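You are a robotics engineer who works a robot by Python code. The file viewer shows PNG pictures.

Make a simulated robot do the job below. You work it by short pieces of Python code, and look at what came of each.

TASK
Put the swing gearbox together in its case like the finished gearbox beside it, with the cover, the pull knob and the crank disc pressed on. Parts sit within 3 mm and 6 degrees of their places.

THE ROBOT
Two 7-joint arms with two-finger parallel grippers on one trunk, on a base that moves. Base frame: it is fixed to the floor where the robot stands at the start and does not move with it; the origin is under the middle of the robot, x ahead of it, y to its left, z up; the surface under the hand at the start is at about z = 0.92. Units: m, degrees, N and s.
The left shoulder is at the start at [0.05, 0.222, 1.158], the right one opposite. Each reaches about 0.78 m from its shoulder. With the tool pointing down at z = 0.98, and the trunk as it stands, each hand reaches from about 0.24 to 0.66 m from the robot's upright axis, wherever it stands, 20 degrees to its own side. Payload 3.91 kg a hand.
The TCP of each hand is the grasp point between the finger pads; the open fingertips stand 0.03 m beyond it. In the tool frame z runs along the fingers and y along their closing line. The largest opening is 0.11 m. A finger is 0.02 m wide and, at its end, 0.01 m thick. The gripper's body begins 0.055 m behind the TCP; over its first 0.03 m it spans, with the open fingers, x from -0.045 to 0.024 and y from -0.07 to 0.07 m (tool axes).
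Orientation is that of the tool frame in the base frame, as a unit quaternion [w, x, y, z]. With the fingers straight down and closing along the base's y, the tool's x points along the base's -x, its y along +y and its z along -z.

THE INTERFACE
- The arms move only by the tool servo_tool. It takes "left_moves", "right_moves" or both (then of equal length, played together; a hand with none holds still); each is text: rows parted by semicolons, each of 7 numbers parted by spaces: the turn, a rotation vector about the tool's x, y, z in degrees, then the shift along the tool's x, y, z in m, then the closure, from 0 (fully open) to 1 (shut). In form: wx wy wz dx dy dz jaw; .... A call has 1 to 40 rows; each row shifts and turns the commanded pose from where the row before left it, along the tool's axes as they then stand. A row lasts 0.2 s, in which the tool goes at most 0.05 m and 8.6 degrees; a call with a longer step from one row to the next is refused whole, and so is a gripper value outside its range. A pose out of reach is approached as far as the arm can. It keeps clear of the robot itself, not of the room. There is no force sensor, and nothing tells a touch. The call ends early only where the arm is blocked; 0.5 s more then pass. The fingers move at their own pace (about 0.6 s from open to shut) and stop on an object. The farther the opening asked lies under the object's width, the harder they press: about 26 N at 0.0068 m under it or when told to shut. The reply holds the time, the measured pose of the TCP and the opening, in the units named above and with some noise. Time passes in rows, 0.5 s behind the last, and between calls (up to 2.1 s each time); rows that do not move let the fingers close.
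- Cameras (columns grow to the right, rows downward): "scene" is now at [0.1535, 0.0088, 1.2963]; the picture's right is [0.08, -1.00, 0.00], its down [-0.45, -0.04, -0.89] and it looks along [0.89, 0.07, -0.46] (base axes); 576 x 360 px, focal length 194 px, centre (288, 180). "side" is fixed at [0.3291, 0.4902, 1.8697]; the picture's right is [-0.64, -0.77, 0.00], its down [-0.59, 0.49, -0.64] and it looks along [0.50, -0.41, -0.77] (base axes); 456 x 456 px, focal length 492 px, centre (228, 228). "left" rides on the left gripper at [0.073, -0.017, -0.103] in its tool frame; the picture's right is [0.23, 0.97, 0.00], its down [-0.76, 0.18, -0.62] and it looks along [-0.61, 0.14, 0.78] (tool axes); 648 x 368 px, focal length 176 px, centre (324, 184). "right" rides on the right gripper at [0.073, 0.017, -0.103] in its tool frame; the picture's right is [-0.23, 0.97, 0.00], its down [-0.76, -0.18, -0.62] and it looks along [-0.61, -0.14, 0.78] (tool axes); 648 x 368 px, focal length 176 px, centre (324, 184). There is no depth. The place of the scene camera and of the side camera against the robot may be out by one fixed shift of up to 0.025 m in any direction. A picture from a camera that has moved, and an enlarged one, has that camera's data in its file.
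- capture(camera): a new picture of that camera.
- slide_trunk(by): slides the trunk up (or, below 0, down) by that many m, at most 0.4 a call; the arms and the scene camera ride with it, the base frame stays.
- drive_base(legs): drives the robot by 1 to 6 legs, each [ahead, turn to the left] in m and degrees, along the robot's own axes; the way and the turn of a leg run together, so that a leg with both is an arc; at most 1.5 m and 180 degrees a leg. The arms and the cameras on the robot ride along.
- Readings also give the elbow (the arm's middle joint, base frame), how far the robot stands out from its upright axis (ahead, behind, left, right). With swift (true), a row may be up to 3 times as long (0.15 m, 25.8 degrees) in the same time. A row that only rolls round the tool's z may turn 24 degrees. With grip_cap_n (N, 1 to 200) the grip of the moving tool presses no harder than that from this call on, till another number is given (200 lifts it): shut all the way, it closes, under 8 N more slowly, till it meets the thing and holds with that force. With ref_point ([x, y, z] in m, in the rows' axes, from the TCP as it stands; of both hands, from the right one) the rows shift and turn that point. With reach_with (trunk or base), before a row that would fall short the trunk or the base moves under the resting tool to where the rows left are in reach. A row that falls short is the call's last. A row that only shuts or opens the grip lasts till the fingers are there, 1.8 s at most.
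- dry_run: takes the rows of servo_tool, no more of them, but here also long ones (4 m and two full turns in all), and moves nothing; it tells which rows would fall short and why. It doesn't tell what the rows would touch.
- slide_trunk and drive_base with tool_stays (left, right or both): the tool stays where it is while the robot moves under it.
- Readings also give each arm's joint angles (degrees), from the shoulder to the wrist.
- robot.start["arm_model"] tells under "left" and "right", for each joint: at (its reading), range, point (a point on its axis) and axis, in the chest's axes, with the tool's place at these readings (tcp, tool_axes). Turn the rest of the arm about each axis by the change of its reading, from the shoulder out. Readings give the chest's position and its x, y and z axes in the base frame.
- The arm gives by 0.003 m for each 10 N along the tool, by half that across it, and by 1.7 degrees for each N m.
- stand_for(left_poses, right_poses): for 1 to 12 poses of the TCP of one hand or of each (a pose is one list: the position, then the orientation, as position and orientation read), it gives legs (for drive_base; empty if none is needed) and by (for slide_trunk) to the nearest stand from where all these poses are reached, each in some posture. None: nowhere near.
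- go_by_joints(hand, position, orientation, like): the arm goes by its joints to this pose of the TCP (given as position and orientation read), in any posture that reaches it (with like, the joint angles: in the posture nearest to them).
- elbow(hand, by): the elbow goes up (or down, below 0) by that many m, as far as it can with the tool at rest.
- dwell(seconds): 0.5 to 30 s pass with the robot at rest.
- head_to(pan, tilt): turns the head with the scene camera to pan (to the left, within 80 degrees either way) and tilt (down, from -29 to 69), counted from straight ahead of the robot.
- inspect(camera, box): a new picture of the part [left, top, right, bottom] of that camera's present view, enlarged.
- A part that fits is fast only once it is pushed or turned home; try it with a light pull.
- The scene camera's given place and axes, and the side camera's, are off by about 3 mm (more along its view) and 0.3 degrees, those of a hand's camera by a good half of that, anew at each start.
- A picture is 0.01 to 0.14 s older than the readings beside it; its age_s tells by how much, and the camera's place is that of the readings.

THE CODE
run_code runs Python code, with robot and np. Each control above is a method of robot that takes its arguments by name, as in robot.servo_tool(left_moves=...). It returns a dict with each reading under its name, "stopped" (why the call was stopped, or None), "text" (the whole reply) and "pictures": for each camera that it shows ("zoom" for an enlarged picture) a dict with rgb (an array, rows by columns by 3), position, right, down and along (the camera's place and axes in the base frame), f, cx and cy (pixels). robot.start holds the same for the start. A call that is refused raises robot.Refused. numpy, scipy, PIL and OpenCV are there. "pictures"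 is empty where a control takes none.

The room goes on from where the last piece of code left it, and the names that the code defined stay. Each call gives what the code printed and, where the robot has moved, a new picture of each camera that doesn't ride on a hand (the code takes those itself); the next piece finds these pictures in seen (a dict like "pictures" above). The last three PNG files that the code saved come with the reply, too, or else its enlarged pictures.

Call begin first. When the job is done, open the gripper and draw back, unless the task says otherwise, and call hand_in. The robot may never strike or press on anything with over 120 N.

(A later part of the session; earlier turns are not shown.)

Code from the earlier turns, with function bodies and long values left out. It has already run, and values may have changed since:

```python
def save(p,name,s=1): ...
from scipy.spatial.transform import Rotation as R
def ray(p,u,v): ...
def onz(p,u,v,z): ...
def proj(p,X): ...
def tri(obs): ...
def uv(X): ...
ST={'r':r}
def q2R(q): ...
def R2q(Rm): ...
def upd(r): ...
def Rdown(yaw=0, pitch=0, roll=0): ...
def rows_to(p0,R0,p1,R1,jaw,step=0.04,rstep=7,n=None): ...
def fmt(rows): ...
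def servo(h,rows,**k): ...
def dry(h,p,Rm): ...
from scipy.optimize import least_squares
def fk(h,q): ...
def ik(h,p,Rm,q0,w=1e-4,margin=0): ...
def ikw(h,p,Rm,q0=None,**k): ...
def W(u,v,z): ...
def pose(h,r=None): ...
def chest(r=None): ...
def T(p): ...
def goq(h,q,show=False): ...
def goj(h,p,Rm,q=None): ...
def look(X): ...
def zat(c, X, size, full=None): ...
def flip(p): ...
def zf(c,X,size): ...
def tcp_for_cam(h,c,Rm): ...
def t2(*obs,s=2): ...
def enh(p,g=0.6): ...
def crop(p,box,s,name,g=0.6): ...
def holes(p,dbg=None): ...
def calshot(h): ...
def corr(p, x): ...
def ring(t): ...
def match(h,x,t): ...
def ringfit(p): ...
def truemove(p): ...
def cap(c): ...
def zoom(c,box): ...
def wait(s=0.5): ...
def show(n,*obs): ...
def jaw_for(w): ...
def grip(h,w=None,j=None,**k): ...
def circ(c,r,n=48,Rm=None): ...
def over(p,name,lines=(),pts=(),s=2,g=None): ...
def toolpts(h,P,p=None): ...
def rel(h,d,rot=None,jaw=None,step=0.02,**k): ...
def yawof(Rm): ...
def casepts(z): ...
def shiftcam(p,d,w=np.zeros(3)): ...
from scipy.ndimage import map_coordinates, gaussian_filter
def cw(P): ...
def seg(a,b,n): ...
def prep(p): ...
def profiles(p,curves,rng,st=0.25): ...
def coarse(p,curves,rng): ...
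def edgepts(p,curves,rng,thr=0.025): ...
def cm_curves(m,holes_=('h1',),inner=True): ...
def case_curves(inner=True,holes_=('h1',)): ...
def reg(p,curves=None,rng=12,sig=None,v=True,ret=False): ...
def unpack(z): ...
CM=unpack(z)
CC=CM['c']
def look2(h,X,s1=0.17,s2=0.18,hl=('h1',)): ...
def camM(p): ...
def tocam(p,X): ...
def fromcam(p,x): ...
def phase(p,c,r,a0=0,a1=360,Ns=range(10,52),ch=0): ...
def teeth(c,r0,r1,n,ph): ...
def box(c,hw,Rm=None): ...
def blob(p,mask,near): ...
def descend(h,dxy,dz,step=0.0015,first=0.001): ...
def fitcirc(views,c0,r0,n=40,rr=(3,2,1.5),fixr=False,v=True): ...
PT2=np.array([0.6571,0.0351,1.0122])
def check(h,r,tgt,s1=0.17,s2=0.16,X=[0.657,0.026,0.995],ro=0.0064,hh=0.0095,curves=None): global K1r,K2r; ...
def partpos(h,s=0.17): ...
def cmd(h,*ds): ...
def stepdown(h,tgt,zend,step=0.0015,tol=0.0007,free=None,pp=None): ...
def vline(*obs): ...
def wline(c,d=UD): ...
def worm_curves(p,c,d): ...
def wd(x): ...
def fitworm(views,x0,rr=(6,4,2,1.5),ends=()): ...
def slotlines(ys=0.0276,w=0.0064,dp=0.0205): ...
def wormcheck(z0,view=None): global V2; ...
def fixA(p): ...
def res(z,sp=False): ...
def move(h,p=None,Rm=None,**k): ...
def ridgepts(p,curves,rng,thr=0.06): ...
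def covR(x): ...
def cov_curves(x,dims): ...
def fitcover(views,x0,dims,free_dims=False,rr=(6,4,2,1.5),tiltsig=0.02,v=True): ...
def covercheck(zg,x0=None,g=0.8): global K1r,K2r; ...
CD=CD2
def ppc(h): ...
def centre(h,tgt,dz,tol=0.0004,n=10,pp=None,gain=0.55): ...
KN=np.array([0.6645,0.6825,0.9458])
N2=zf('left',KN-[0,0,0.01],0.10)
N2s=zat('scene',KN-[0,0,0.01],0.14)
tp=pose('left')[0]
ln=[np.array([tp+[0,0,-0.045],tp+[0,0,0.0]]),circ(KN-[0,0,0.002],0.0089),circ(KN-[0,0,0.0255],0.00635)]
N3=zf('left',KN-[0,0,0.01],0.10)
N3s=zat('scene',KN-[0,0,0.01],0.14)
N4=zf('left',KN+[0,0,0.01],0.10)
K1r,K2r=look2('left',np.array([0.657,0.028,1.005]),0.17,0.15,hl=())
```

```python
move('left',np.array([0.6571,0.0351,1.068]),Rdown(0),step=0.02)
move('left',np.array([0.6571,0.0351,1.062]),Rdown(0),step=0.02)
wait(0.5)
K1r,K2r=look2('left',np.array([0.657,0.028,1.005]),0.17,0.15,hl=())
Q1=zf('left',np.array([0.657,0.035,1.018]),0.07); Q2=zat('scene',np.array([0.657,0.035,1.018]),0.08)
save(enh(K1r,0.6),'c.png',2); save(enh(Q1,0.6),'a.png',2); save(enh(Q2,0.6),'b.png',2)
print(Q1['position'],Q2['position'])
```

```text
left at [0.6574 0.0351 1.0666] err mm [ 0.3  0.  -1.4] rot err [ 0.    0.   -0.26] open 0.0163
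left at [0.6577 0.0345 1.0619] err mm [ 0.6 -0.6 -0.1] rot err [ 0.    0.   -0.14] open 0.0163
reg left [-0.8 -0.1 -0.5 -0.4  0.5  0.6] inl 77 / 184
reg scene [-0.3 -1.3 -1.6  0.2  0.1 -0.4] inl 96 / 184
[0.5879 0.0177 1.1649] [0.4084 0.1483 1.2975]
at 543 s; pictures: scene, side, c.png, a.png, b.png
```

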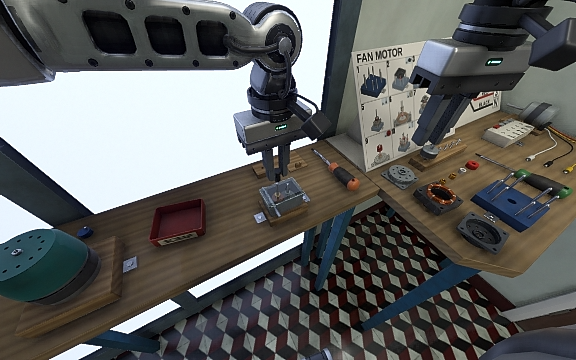

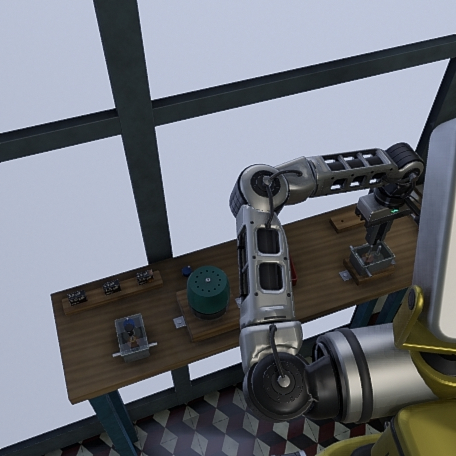

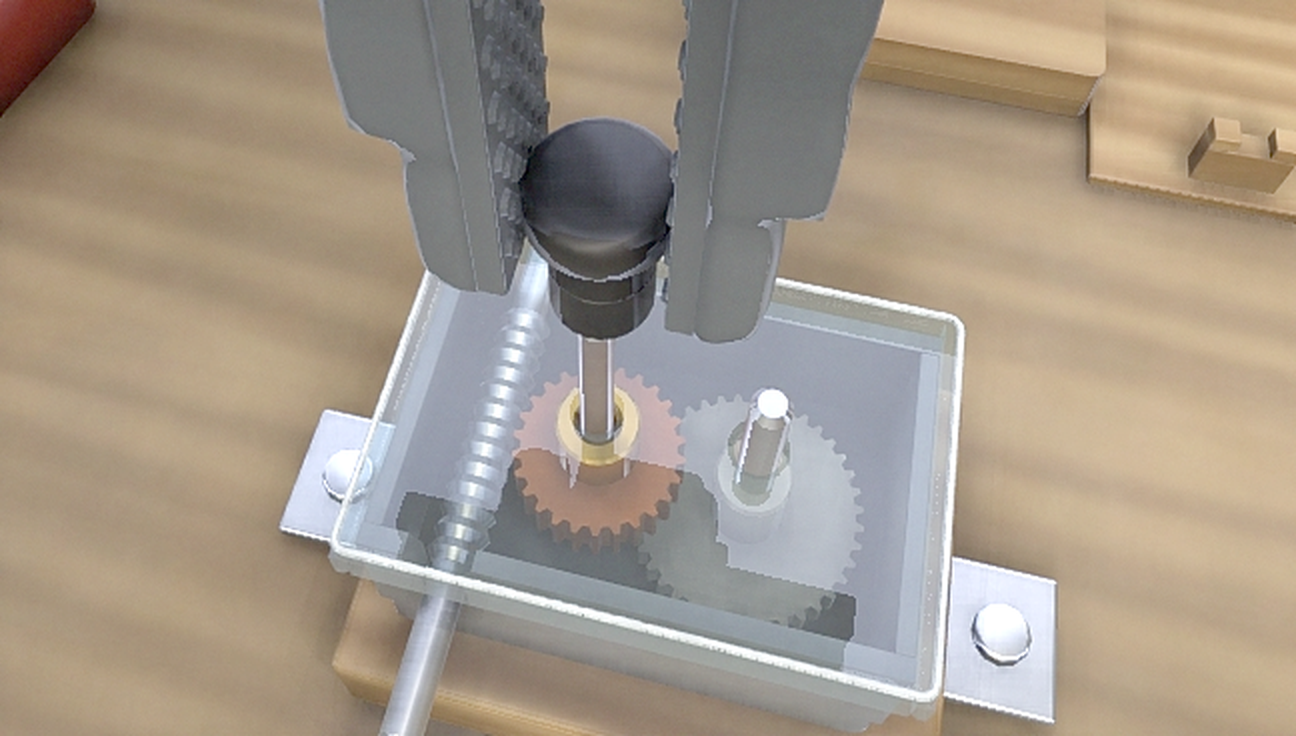

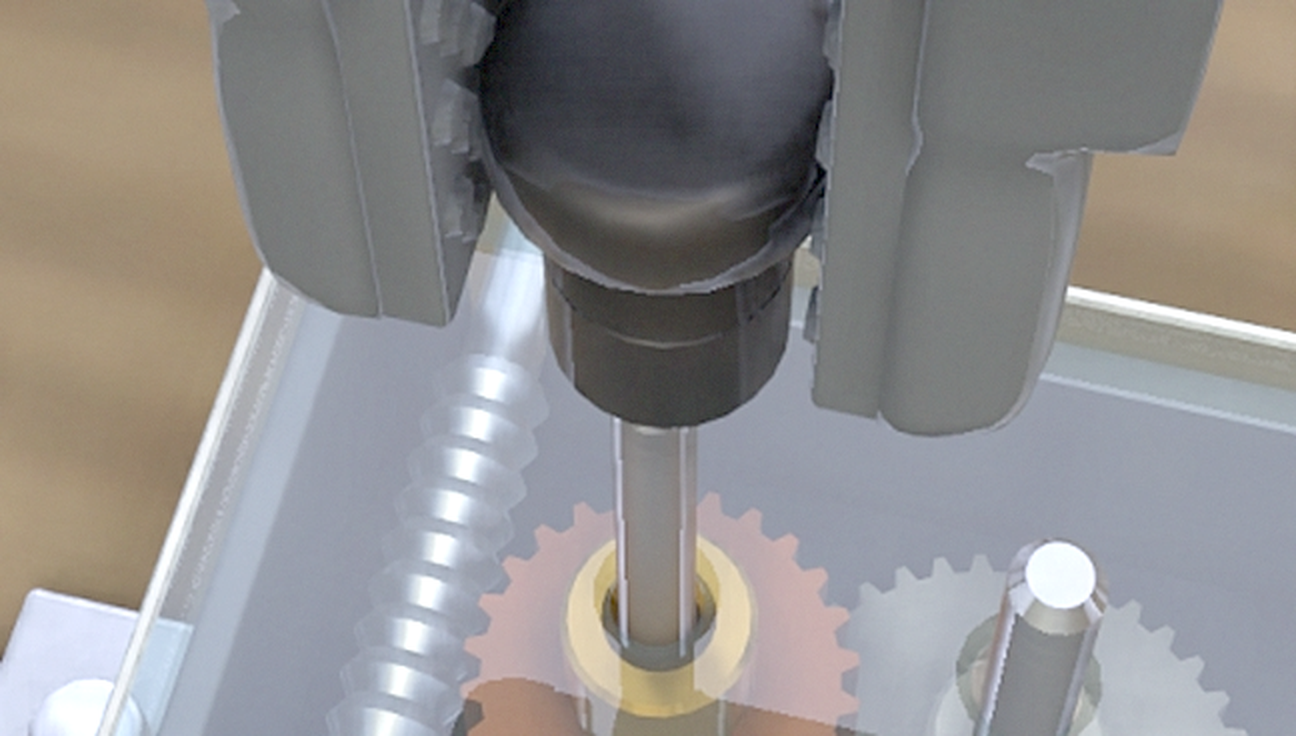

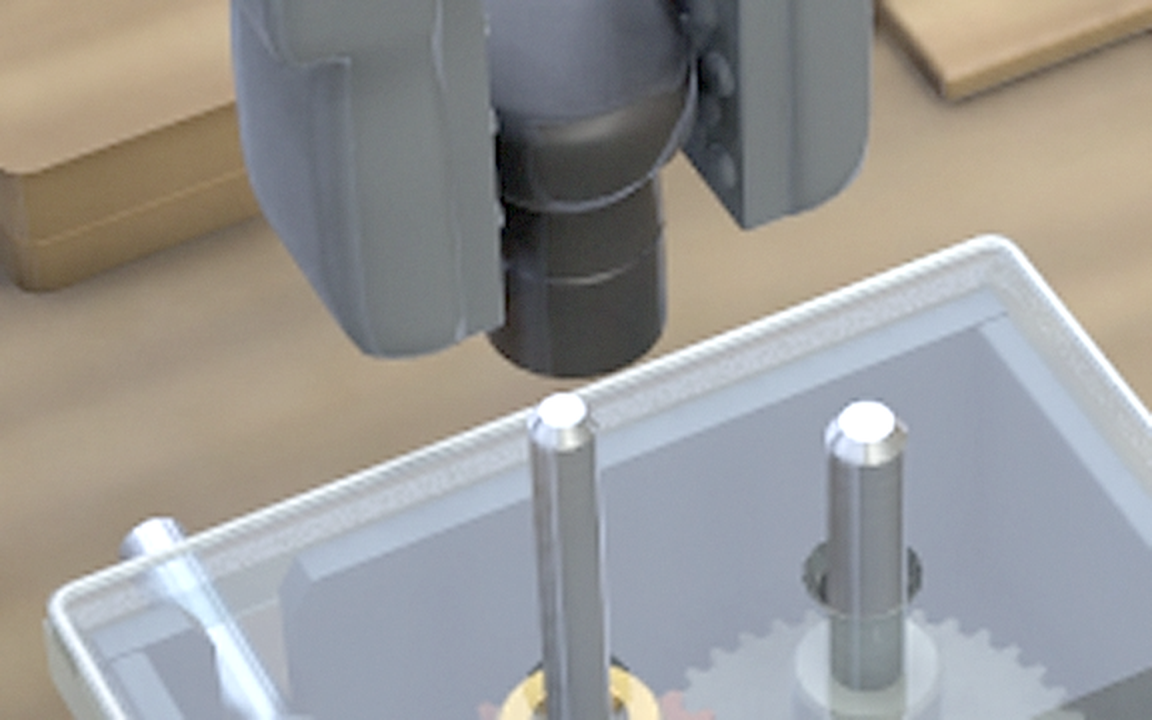

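```python
CVX=np.r_[CC[0],CC[1],0.9825,CM['a'],0,0]
CVC=cov_curves(CVX,CD)
print(CM['a'],CD,len(CVC),[c.shape for c in CVC],CVC[0][:2])
def gray(p):
    if 'gy' not in p: p['gy']=gaussian_filter(np.log(p['rgb'].astype(np.float32).mean(2)+8),0.7)
    return p['gy']
def pj(p,X):
    X=np.atleast_2d(X)-p['position']; z=X@p['along']
    return np.c_[p['cx']+p['f']*(X@p['right'])/z, p['cy']+p['f']*(X@p['down'])/z]
print(pj(K1r,PT2),proj(K1r,PT2))
def camshift(p,x):
    q={k:v for k,v in p.items()}
    Rw=R.from_rotvec(x[3:6]) if len(x)>3 else R.identity()
    q['position']=p['position']+x[:3]
    for k in('right','down','along'): q[k]=Rw.apply(p[k])
    return q
def ridge(p,curves,rng):
    g=gray(p); H,W_=g.shape; out=[]
    sc=p['f']/np.linalg.norm(CC-p['position'])*0.001
    w=max(1.5,1.3*sc)
    for c in curves:
        t=np.linspace(0.04,0.96,40)[:,None]; P=c[0]*(1-t)+c[-1]*t
        u=pj(p,P); d=u[-1]-u[0]; d/=np.linalg.norm(d); n=np.array([-d[1],d[0]])
        s=np.arange(-rng,rng+0.01,0.1)
        for Pi,ui in zip(P,u):
            if not(rng+w+2<ui[0]<W_-rng-w-2 and rng+w+2<ui[1]<H-rng-w-2): continue
            def smp(o):
                a=0
                for k in(-1.5,0,1.5):
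                    q=ui+(s+o)[:,None]*n+k*d; a=a+map_coordinates(g,[q[:,1]-0.5,q[:,0]-0.5],order=1)
                return a/3
            m=smp(0); v=np.minimum(m-smp(-w),m-smp(w)); v2=m-0.5*(smp(-w)+smp(w))
            i=np.argmax(v)
            if v[i]<0.05 or i in(0,len(s)-1): continue
            out.append((Pi,ui+s[i]*n,n))
    return out
def regc(p,v=True):
    x=np.zeros(6); q=p; gray(p)
    for rng in(12,6,3,2):
        o=ridge(q,CVC,rng)
        P=np.array([a[0] for a in o]);U_=np.array([a[1] for a in o]);N_=np.array([a[2] for a in o])
        f=lambda x:np.r_[((pj(camshift(p,x),P)-U_)*N_).sum(1), x[:3]/0.002, x[3:]/0.002]
        s=least_squares(f,x,loss='cauchy',f_scale=max(0.5,rng/5),x_scale=0.001); x=s.x; q=camshift(p,x)
    e=np.abs(f(x)[:-6])
    if v: print('regc',p.get('cam'),np.round(x[:3]*1000,1),np.round(np.degrees(x[3:]),2),'inl',(e<0.7).sum(),'/',len(e),'med',round(np.median(e),2))
    return q
A=regc(zf('left',np.array([0.657,0.028,1.003]),0.17)); B=regc(zat('scene',np.array([0.657,0.026,1.003]),0.15))
over(A,'a.png',CVC,g=0.7); over(B,'b.png',CVC,g=0.7)
```

```text
-0.009217530972478039 [0.0545 0.0815] 4 [(36, 3), (24, 3), (36, 3), (24, 3)] [[ 0.6836 -0.0129  0.9825]
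 [ 0.6837 -0.0107  0.9825]]
[[297.5263 161.0917]] [297.5263 161.0917]
regc left [-7.2 -0.5 -4.5] [-0.01 -2.09  0.35] inl 109 / 123 med 0.2
regc scene [-2.1 -2.3 -5.7] [ 0.09 -0.56  0.02] inl 157 / 157 med 0.1
at 543 s; pictures: a.png, b.png
```

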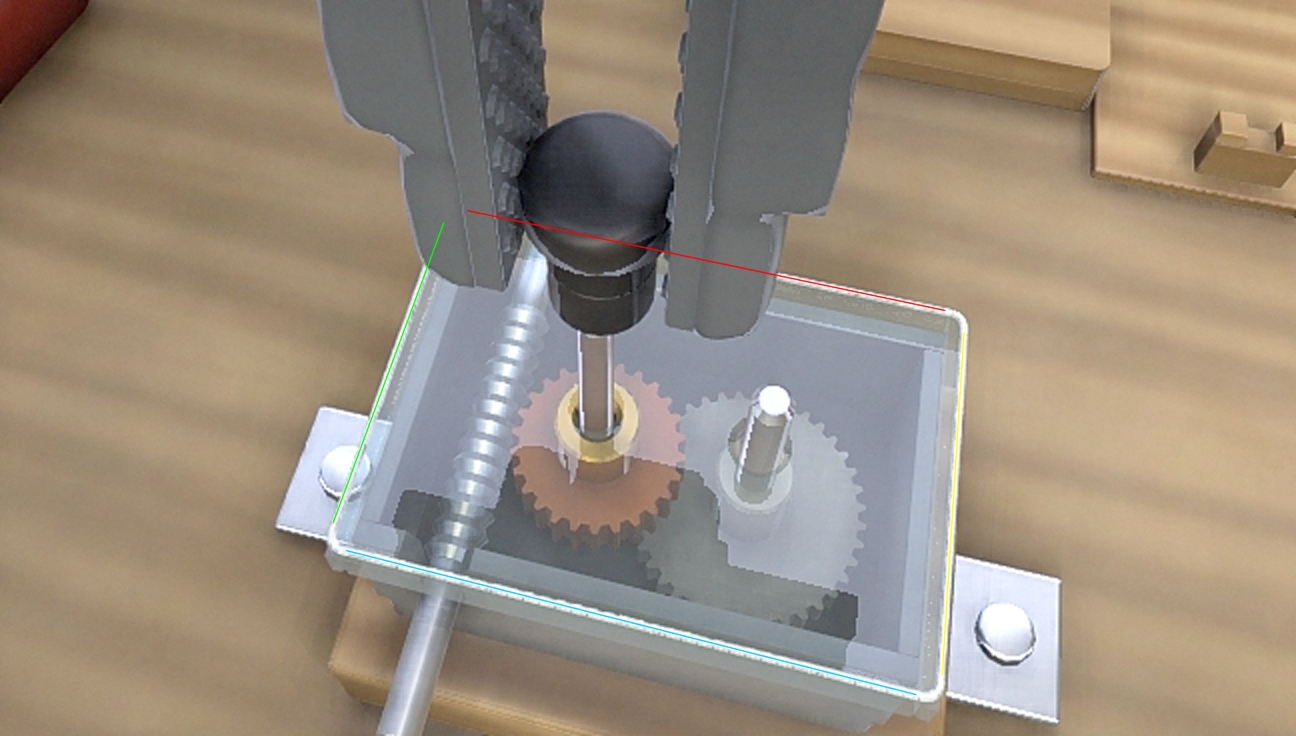

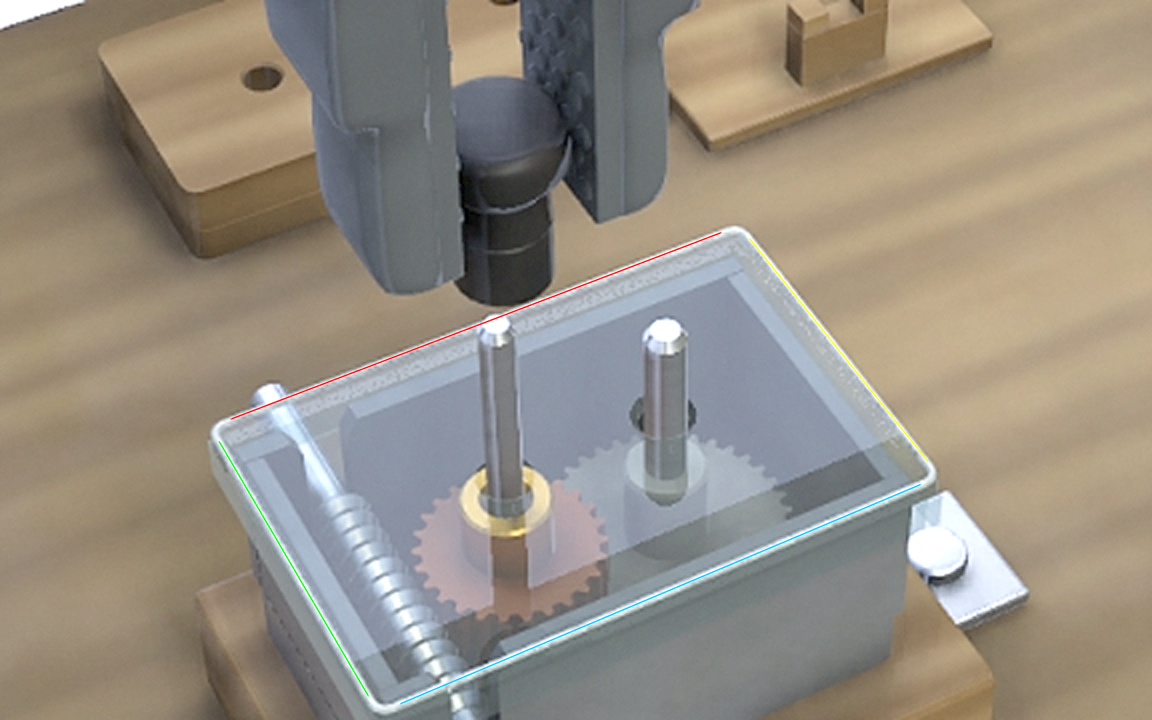

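```python
def regc(p,v=True):
    x=np.zeros(4); q=p; gray(p)
    X6=lambda x:np.r_[x[:3],0,0,x[3]]
    for rng in(12,6,3,2):
        o=ridge(q,CVC,rng)
        P=np.array([a[0] for a in o]);U_=np.array([a[1] for a in o]);N_=np.array([a[2] for a in o])
        f=lambda x:np.r_[((pj(camshift(p,X6(x)),P)-U_)*N_).sum(1), x[:3]/0.003, x[3:]/0.002]
        s=least_squares(f,x,loss='cauchy',f_scale=max(0.5,rng/5),x_scale=0.001); x=s.x; q=camshift(p,X6(x))
    e=np.abs(f(x)[:-4]); q['dx']=X6(x)
    if v: print('regc',p.get('cam'),np.round(x[:3]*1000,1),np.round(np.degrees(x[3:]),2),'inl',(e<0.7).sum(),'/',len(e),'med',round(np.median(e),2))
    return q
def darkarc(p,c,r,rng,half=80,sign=1,img=None):
    # near-side arc of a horizontal circle; edge dark inside -> bright outside
    g=gray(p) if img is None else img; d=p['position']-c; a0=np.arctan2(d[1],d[0]); out=[]
    uc=pj(p,c)[0]
    for a in a0+np.radians(np.linspace(-half,half,33)):
        e=np.array([np.cos(a),np.sin(a),0]); e2=np.array([-np.sin(a),np.cos(a),0])
        u,u2=pj(p,[c+r*e,c+r*e+1e-4*e2]); t=(u2-u)/np.linalg.norm(u2-u); n=np.array([-t[1],t[0]])
        if n@(u-uc)<0:n=-n
        s=np.arange(-rng,rng+.01,0.1); q=u+s[:,None]*n
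        m=np.exp(map_coordinates(g,[q[:,1]-0.5,q[:,0]-0.5],order=1))
        dm=sign*np.gradient(gaussian_filter(m,6))*10; i=np.argmax(dm)
        if dm[i]>2 and 0<i<len(s)-1: out.append((e,u+s[i]*n,n))
    return out
def fitfoot(views,c,r,fixr=True,rr=(10,5,3),half=80,v=True):
    x=np.r_[c,r]
    for rng in rr:
        O=[(p,darkarc(p,x[:3],x[3],rng,half)) for p in views]
        f=lambda y:np.concatenate([np.array([(pj(p,y[:3]+y[3]*e)[0]-u)@n for e,u,n in o]) for p,o in O]+[[(y[3]-r)/(1e-6 if fixr else 1e-3)]])
        x=least_squares(f,x,loss='cauchy',f_scale=0.6,x_scale=1e-3).x
    e=np.abs(f(x))
    if v: print('foot',np.round(x,4),'n',[len(o) for p,o in O],'med',round(np.median(e),2))
    return x
A=regc(zf('left',np.array([0.657,0.028,1.003]),0.17)); B=regc(zat('scene',np.array([0.657,0.026,1.003]),0.15))
Q1=camshift(zf('left',np.array([0.657,0.03,1.015]),0.08),A['dx']); Q2=camshift(zat('scene',np.array([0.657,0.03,1.015]),0.08),B['dx'])
tp=pose('left')[0]; print(tp)
xf=fitfoot([Q1,Q2],tp+[-0.0005,-0.001,-0.041],0.00635,fixr=False)
WT2=np.array([0.6566,0.0113,0.999])
ln=[circ(xf[:3],xf[3]),np.array([PT2-[0,0,0.03],PT2]),circ(PT2,0.0016),circ(WT2,0.0019)]
over(Q1,'a.png',ln,g=0.7); over(Q2,'b.png',ln,g=0.7)
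```

```text
regc left [-1.  -0.6 -1.8] [0.37] inl 105 / 114 med 0.17
regc scene [ 1.  -1.3 -3.4] [-0.1] inl 121 / 157 med 0.22
[0.6577 0.0345 1.0621]
foot [0.6563 0.034  1.0214 0.0064] n [33, 33] med 0.19
at 543 s; pictures: a.png, b.png
```

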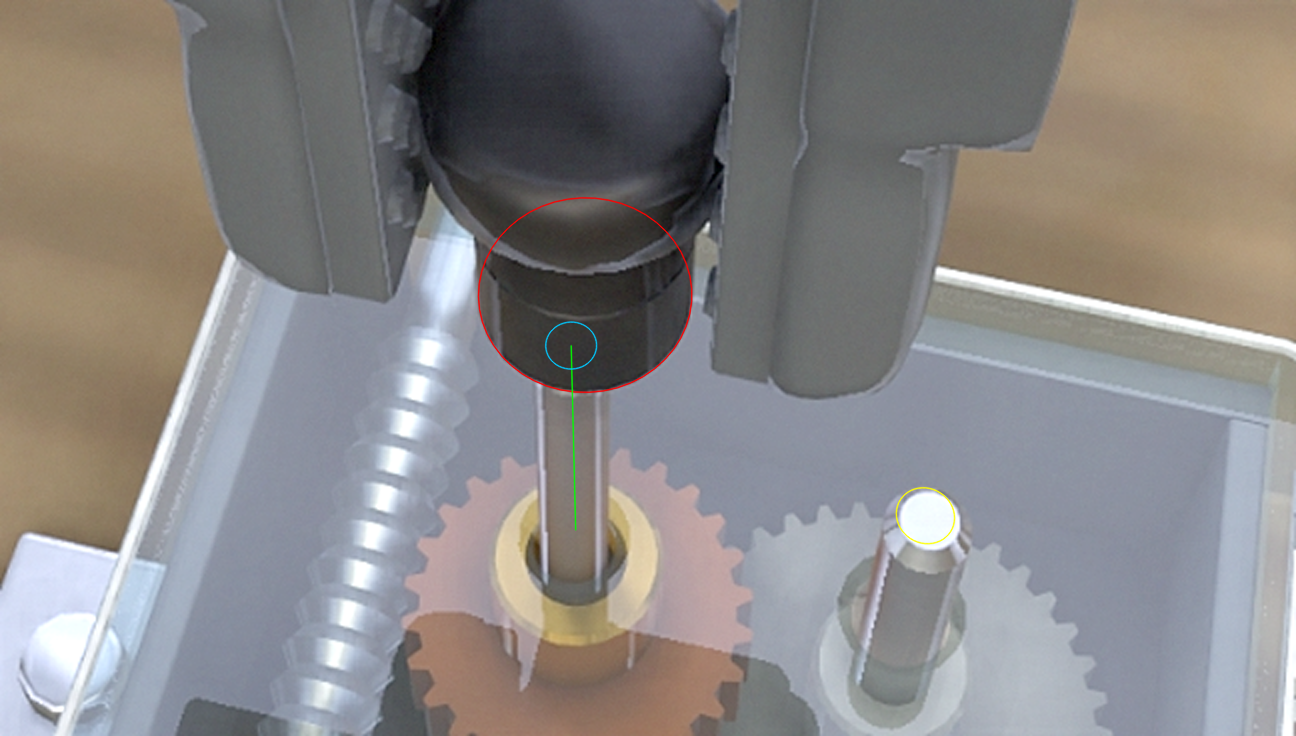

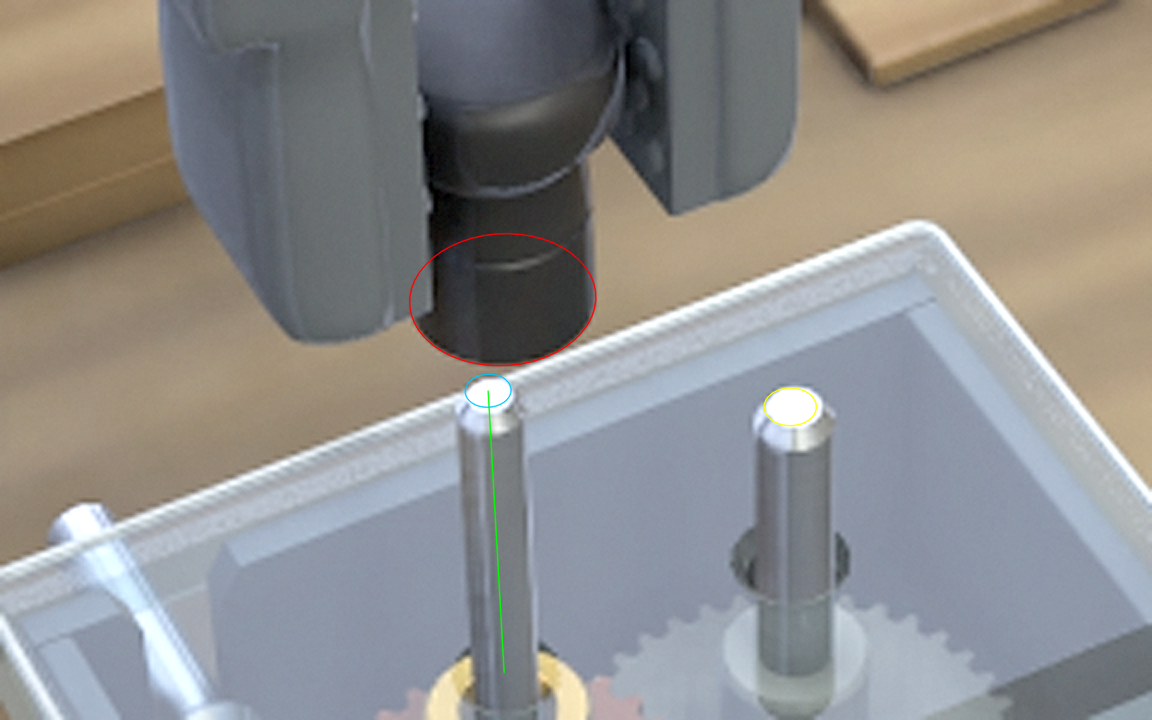

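```python
PARTK=tocam(Q1,xf[:3]); print(PARTK)
def ppk(h='left'):
    A=regc(zf(h,np.array([0.657,0.028,1.003]),0.17),v=False)
    return fromcam(A,PARTK),A
def centre2(tgt,dz,pp,tol=0.00035,n=12):
    for i in range(n):
        X,_=pp('left'); e=X-(tgt+[0,0,dz])
        print('  err',np.round(e*1000,2))
        if np.hypot(*e[:2])<tol and abs(e[2])<0.001: return X
        g=0.55 if np.linalg.norm(e)<0.002 else 0.85
        cmd('left',-g*e)
    return X
def kcheck(r=0.00635,pp=ppk,tgt=None):
    tgt=PT2 if tgt is None else tgt
    X,A=pp('left'); B=regc(zat('scene',np.array([0.657,0.026,1.003]),0.15),v=False)
    Q1=camshift(zf('left',np.array([0.657,0.03,1.015]),0.10),A['dx']); Q2=camshift(zat('scene',np.array([0.657,0.03,1.015]),0.10),B['dx'])
    xf=fitfoot([Q1,Q2],X,r,fixr=True,rr=(6,4,2))
    print('pred',np.round((X-tgt)*1000,2),'fit',np.round((xf[:3]-tgt)*1000,2))
    ln=[circ(X,r),np.array([tgt-[0,0,0.03],tgt+[0,0,0.035]]),circ(X+[0,0,0.0235],0.0088)]
    over(Q1,'a.png',ln,g=0.7); over(Q2,'b.png',ln,g=0.7)
    return xf
X=centre2(PT2,0.002,ppk)
xf=kcheck()
```

```text
[-0.0002  0.0316  0.1555]
  err [-0.78 -1.16  7.22]
  err [-0.24 -0.02  1.58]
  err [-0.08  0.16  0.35]
foot [0.657  0.0352 1.0147 0.0064] n [33, 32] med 0.2
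pred [-0.08  0.16  2.38] fit [-0.15  0.13  2.49]
at 544 s; pictures: scene, side, a.png, b.png
```

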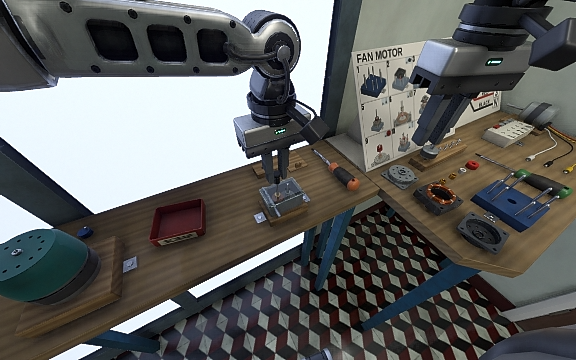

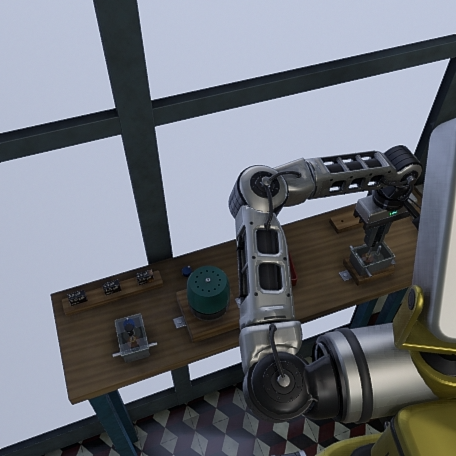

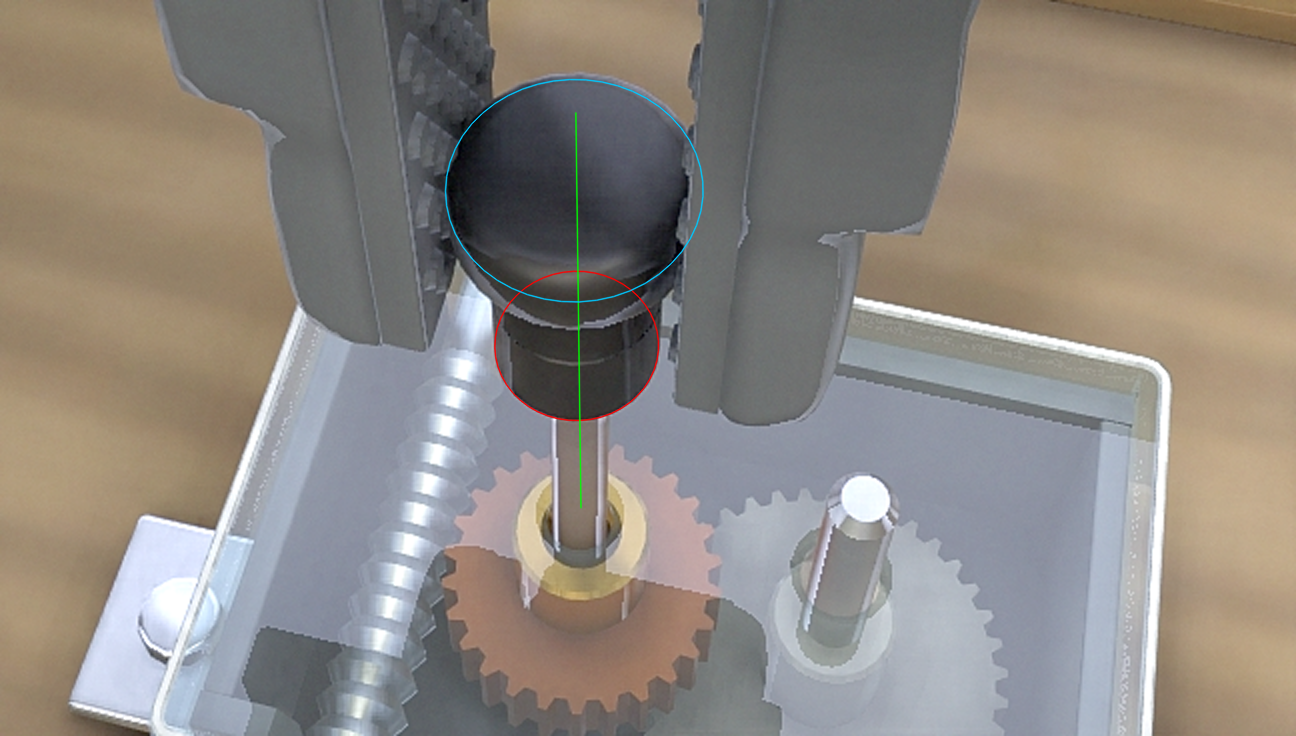

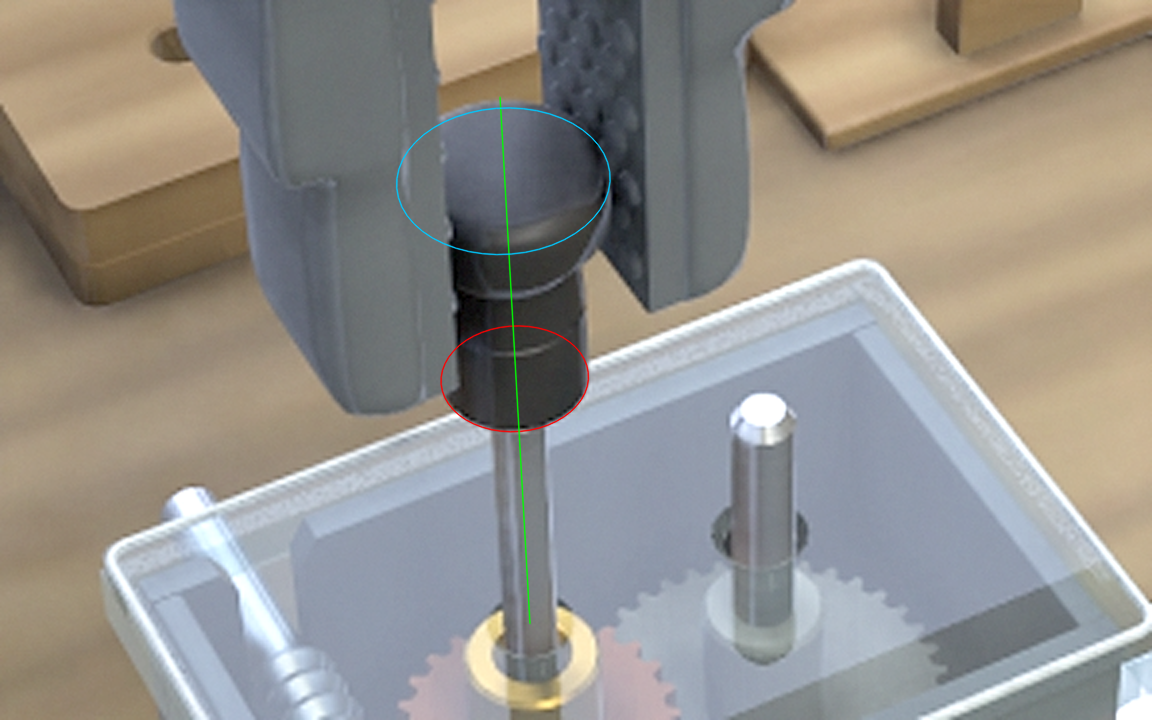

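```python
def godown(tgt,zend,pp,step=0.0013,tol=0.0007,maxlag=0.0016):
    X,_=pp('left'); zc=X[2]
    while X[2]-tgt[2]>zend+0.0003:
        cmd('left',np.array([0,0,-step])); zc-=step
        X,_=pp('left'); e=X-tgt; lag=X[2]-zc
        print(np.round(e*1000,2),'lag',round(lag*1000,2))
        if lag>maxlag: print('resisting'); break
        k=0
        while np.hypot(*e[:2])>tol and k<4:
            cmd('left',np.r_[-0.5*e[:2],0]); X,_=pp('left'); e=X-tgt; k+=1
            print('   fix',np.round(e*1000,2))
        if np.hypot(*e[:2])>tol: print('off axis'); break
    return X,zc
X,zc=godown(PT2,-0.004,ppk)
xf=kcheck()
```

```text
[-0.18  0.23  1.13] lag 0.07
[-0.17  0.23 -0.01] lag 0.23
[-0.15  0.2  -1.08] lag 0.46
[-0.67  0.5  -2.62] lag 0.22
   fix [-0.71  0.45 -2.75]
   fix [ 0.27 -0.01 -2.64]
[ 0.32  0.02 -4.74] lag -0.6
foot [0.6572 0.0351 1.0079 0.0064] n [33, 32] med 0.2
pred [ 0.32  0.02 -4.74] fit [ 0.12 -0.02 -4.33]
at 548 s; pictures: scene, side, a.png, b.png
```

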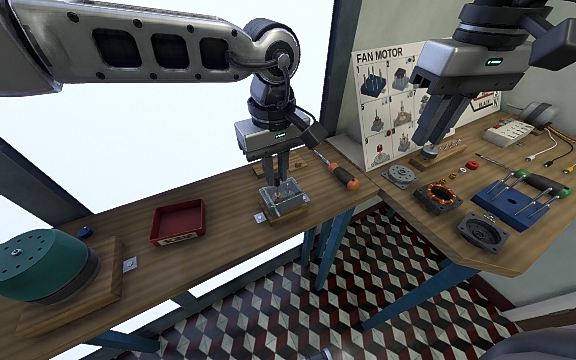

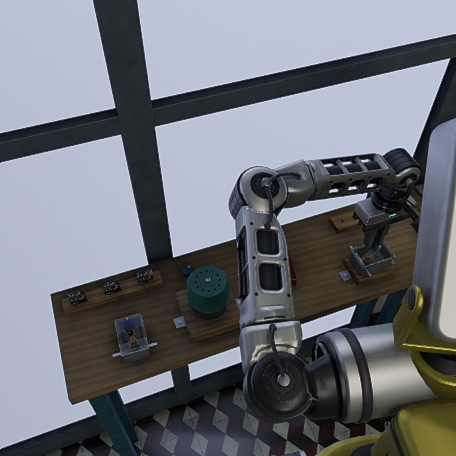

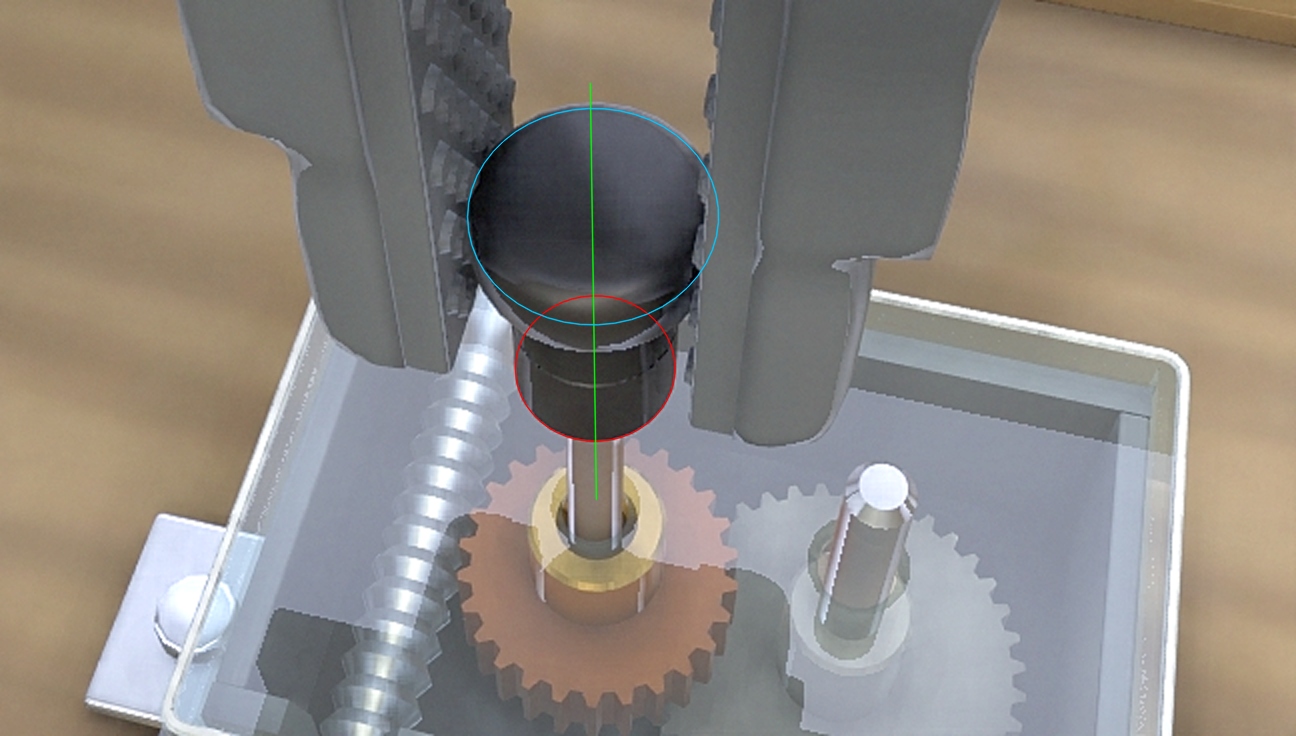

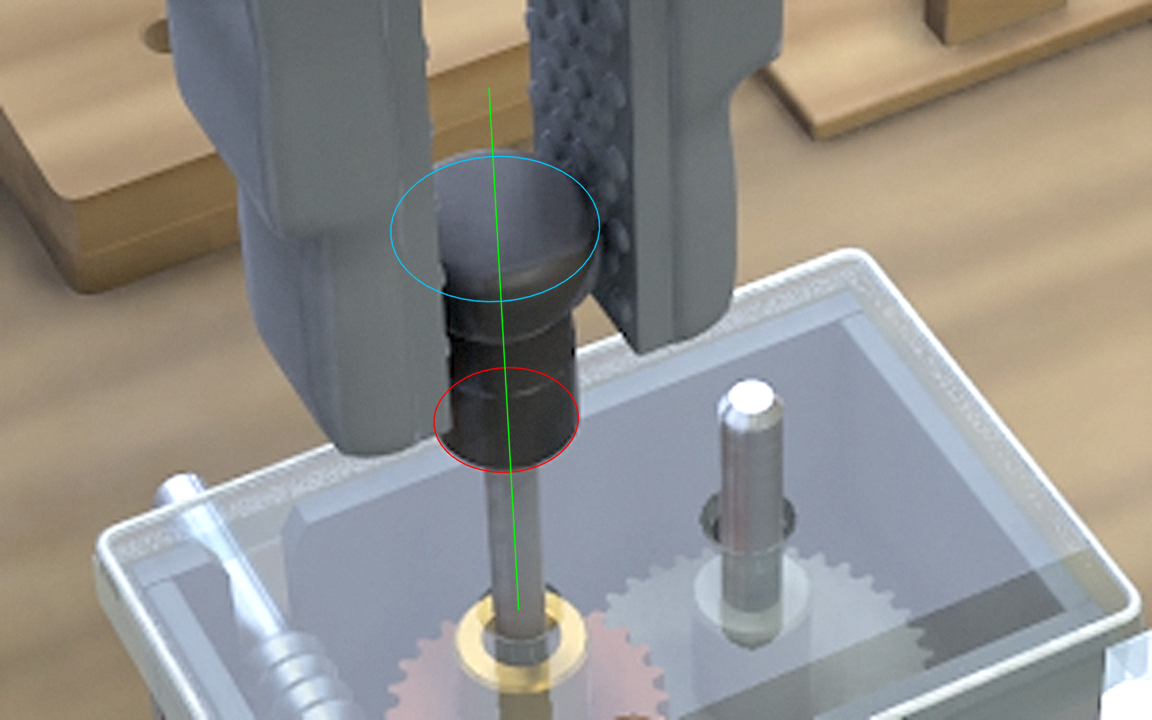

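```python
X,zc=godown(PT2,-0.012,ppk,step=0.0013,tol=0.0008,maxlag=0.0022)
xf=kcheck(); print(pose('left'))
```

```text
[ 0.21  0.01 -5.81] lag 0.22
[ 0.23  0.06 -6.98] lag 0.34
[ 0.2  -0.03 -8.29] lag 0.33
[ 0.19 -0.   -9.29] lag 0.63
[  0.15  -0.05 -10.39] lag 0.84
[ -0.05  -0.   -10.28] lag 2.24
resisting
foot [0.6569 0.0351 1.0024 0.0064] n [33, 31] med 0.2
pred [ -0.05  -0.   -10.27] fit [-0.25 -0.05 -9.84]
(array([0.6578, 0.0344, 1.043 ]), Rotation.from_matrix(array([[-1.    ,  0.0005,  0.    ],
                            [ 0.0005,  1.    ,  0.    ],
                            [ 0.    ,  0.    , -1.    ]])))
at 550 s; pictures: scene, side, a.png, b.png
```

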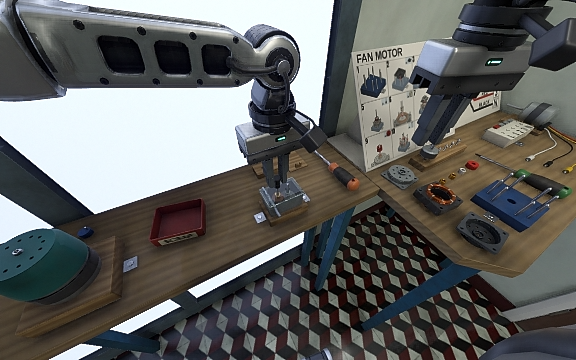

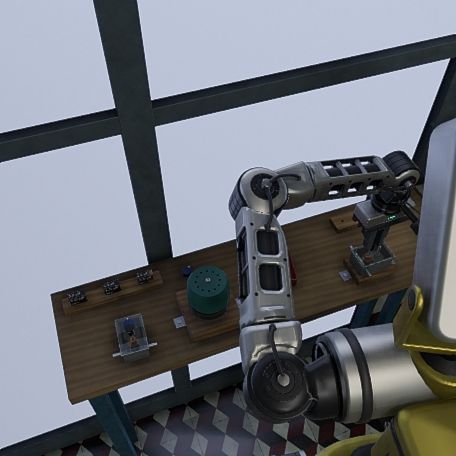

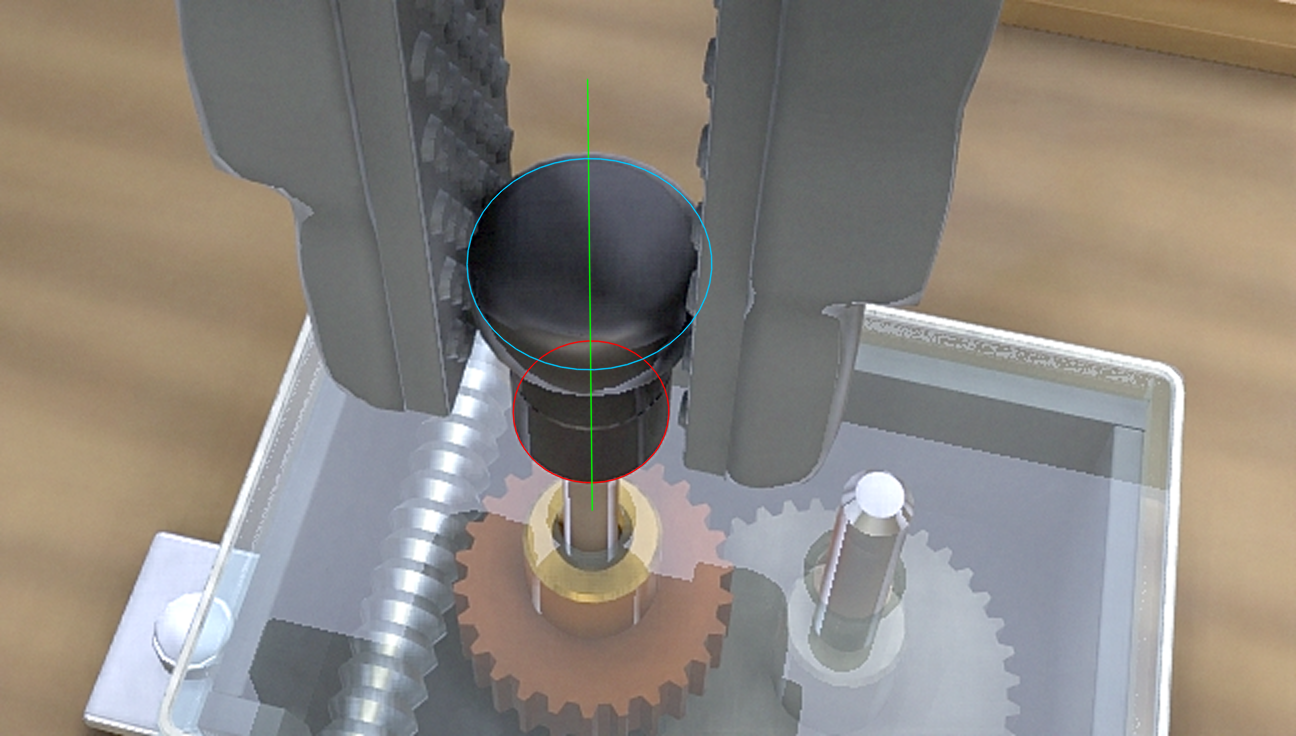

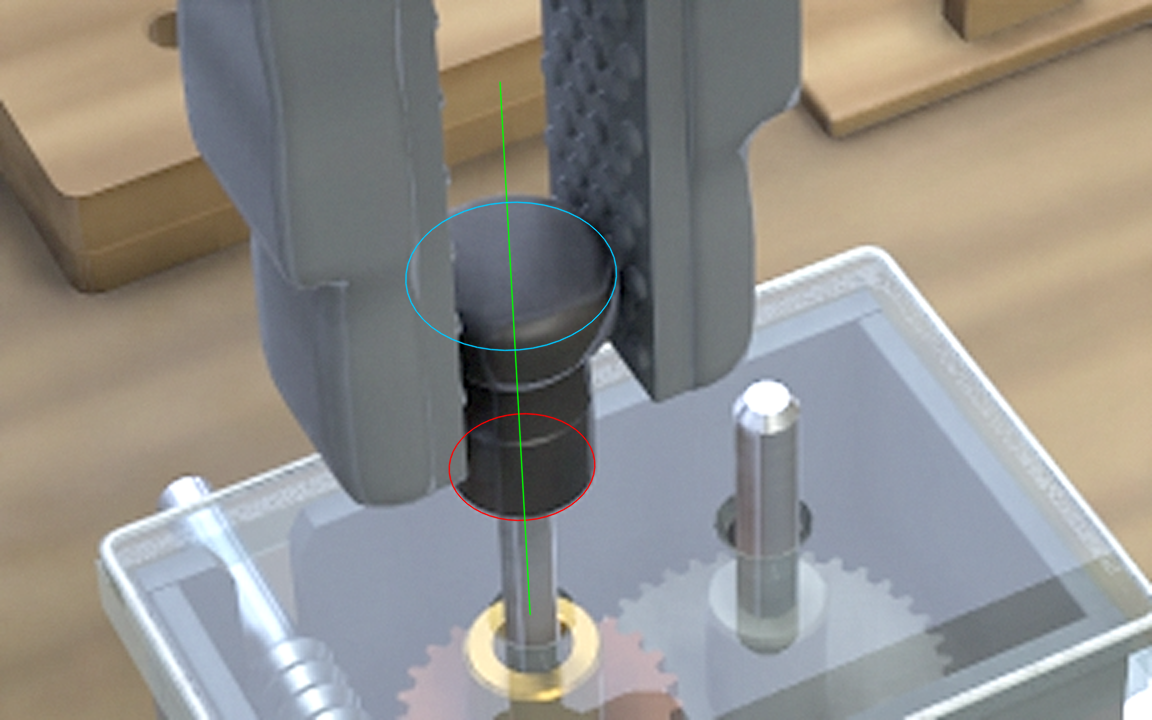

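```python
for i in range(2):
    cmd('left',np.array([0,0,-0.0015])); zc-=0.0015
    X,_=ppk(); print(np.round((X-PT2)*1000,2),'lag',round((X[2]-zc)*1000,1))
wait(0.5)
lag=X[2]-zc
cmd('left',np.array([0,0,lag/2]),np.array([0,0,lag/2-0.0003]))
grip('left',0.032)
rel('left',np.array([0,0,0.024]),step=0.008)
grip('left',0.001)
print(pose('left')[0])
move('left',np.array([0.6575,0.0347,1.0615]),Rdown(0),step=0.004)
wait(0.5)
A=regc(zf('left',np.array([0.657,0.028,1.003]),0.17)); B=regc(zat('scene',np.array([0.657,0.026,1.003]),0.15))
KT=np.array([PT2[0],PT2[1],1.028])
ln=[circ(KT-[0,0,0.0257],0.00635),np.array([KT-[0,0,0.04],KT+[0,0,0.02]]),circ(KT-[0,0,0.002],0.0088)]
over(A,'a.png',ln,g=0.7); over(B,'b.png',ln,g=0.7)
```

```text
[ -0.08  -0.03 -10.19] lag 3.8
[ -0.12   0.02 -10.18] lag 5.3
left opening 0.0323
left at [0.6579 0.0357 1.0675] tilt [-0.02  0.11] yaw -0.0 open 0.0323
left opening 0.0001
[0.6578 0.0358 1.0676]
left at [0.6591 0.0348 1.0611] err mm [ 1.6  0.1 -0.4] rot err [ 0.11  0.02 -0.03] open 0.0001
regc left [-0.4 -0.5 -2.8] [0.29] inl 108 / 112 med 0.1
regc scene [ 1.1 -1.3 -3.4] [-0.12] inl 120 / 151 med 0.16
at 557 s; pictures: scene, side, a.png, b.png
```

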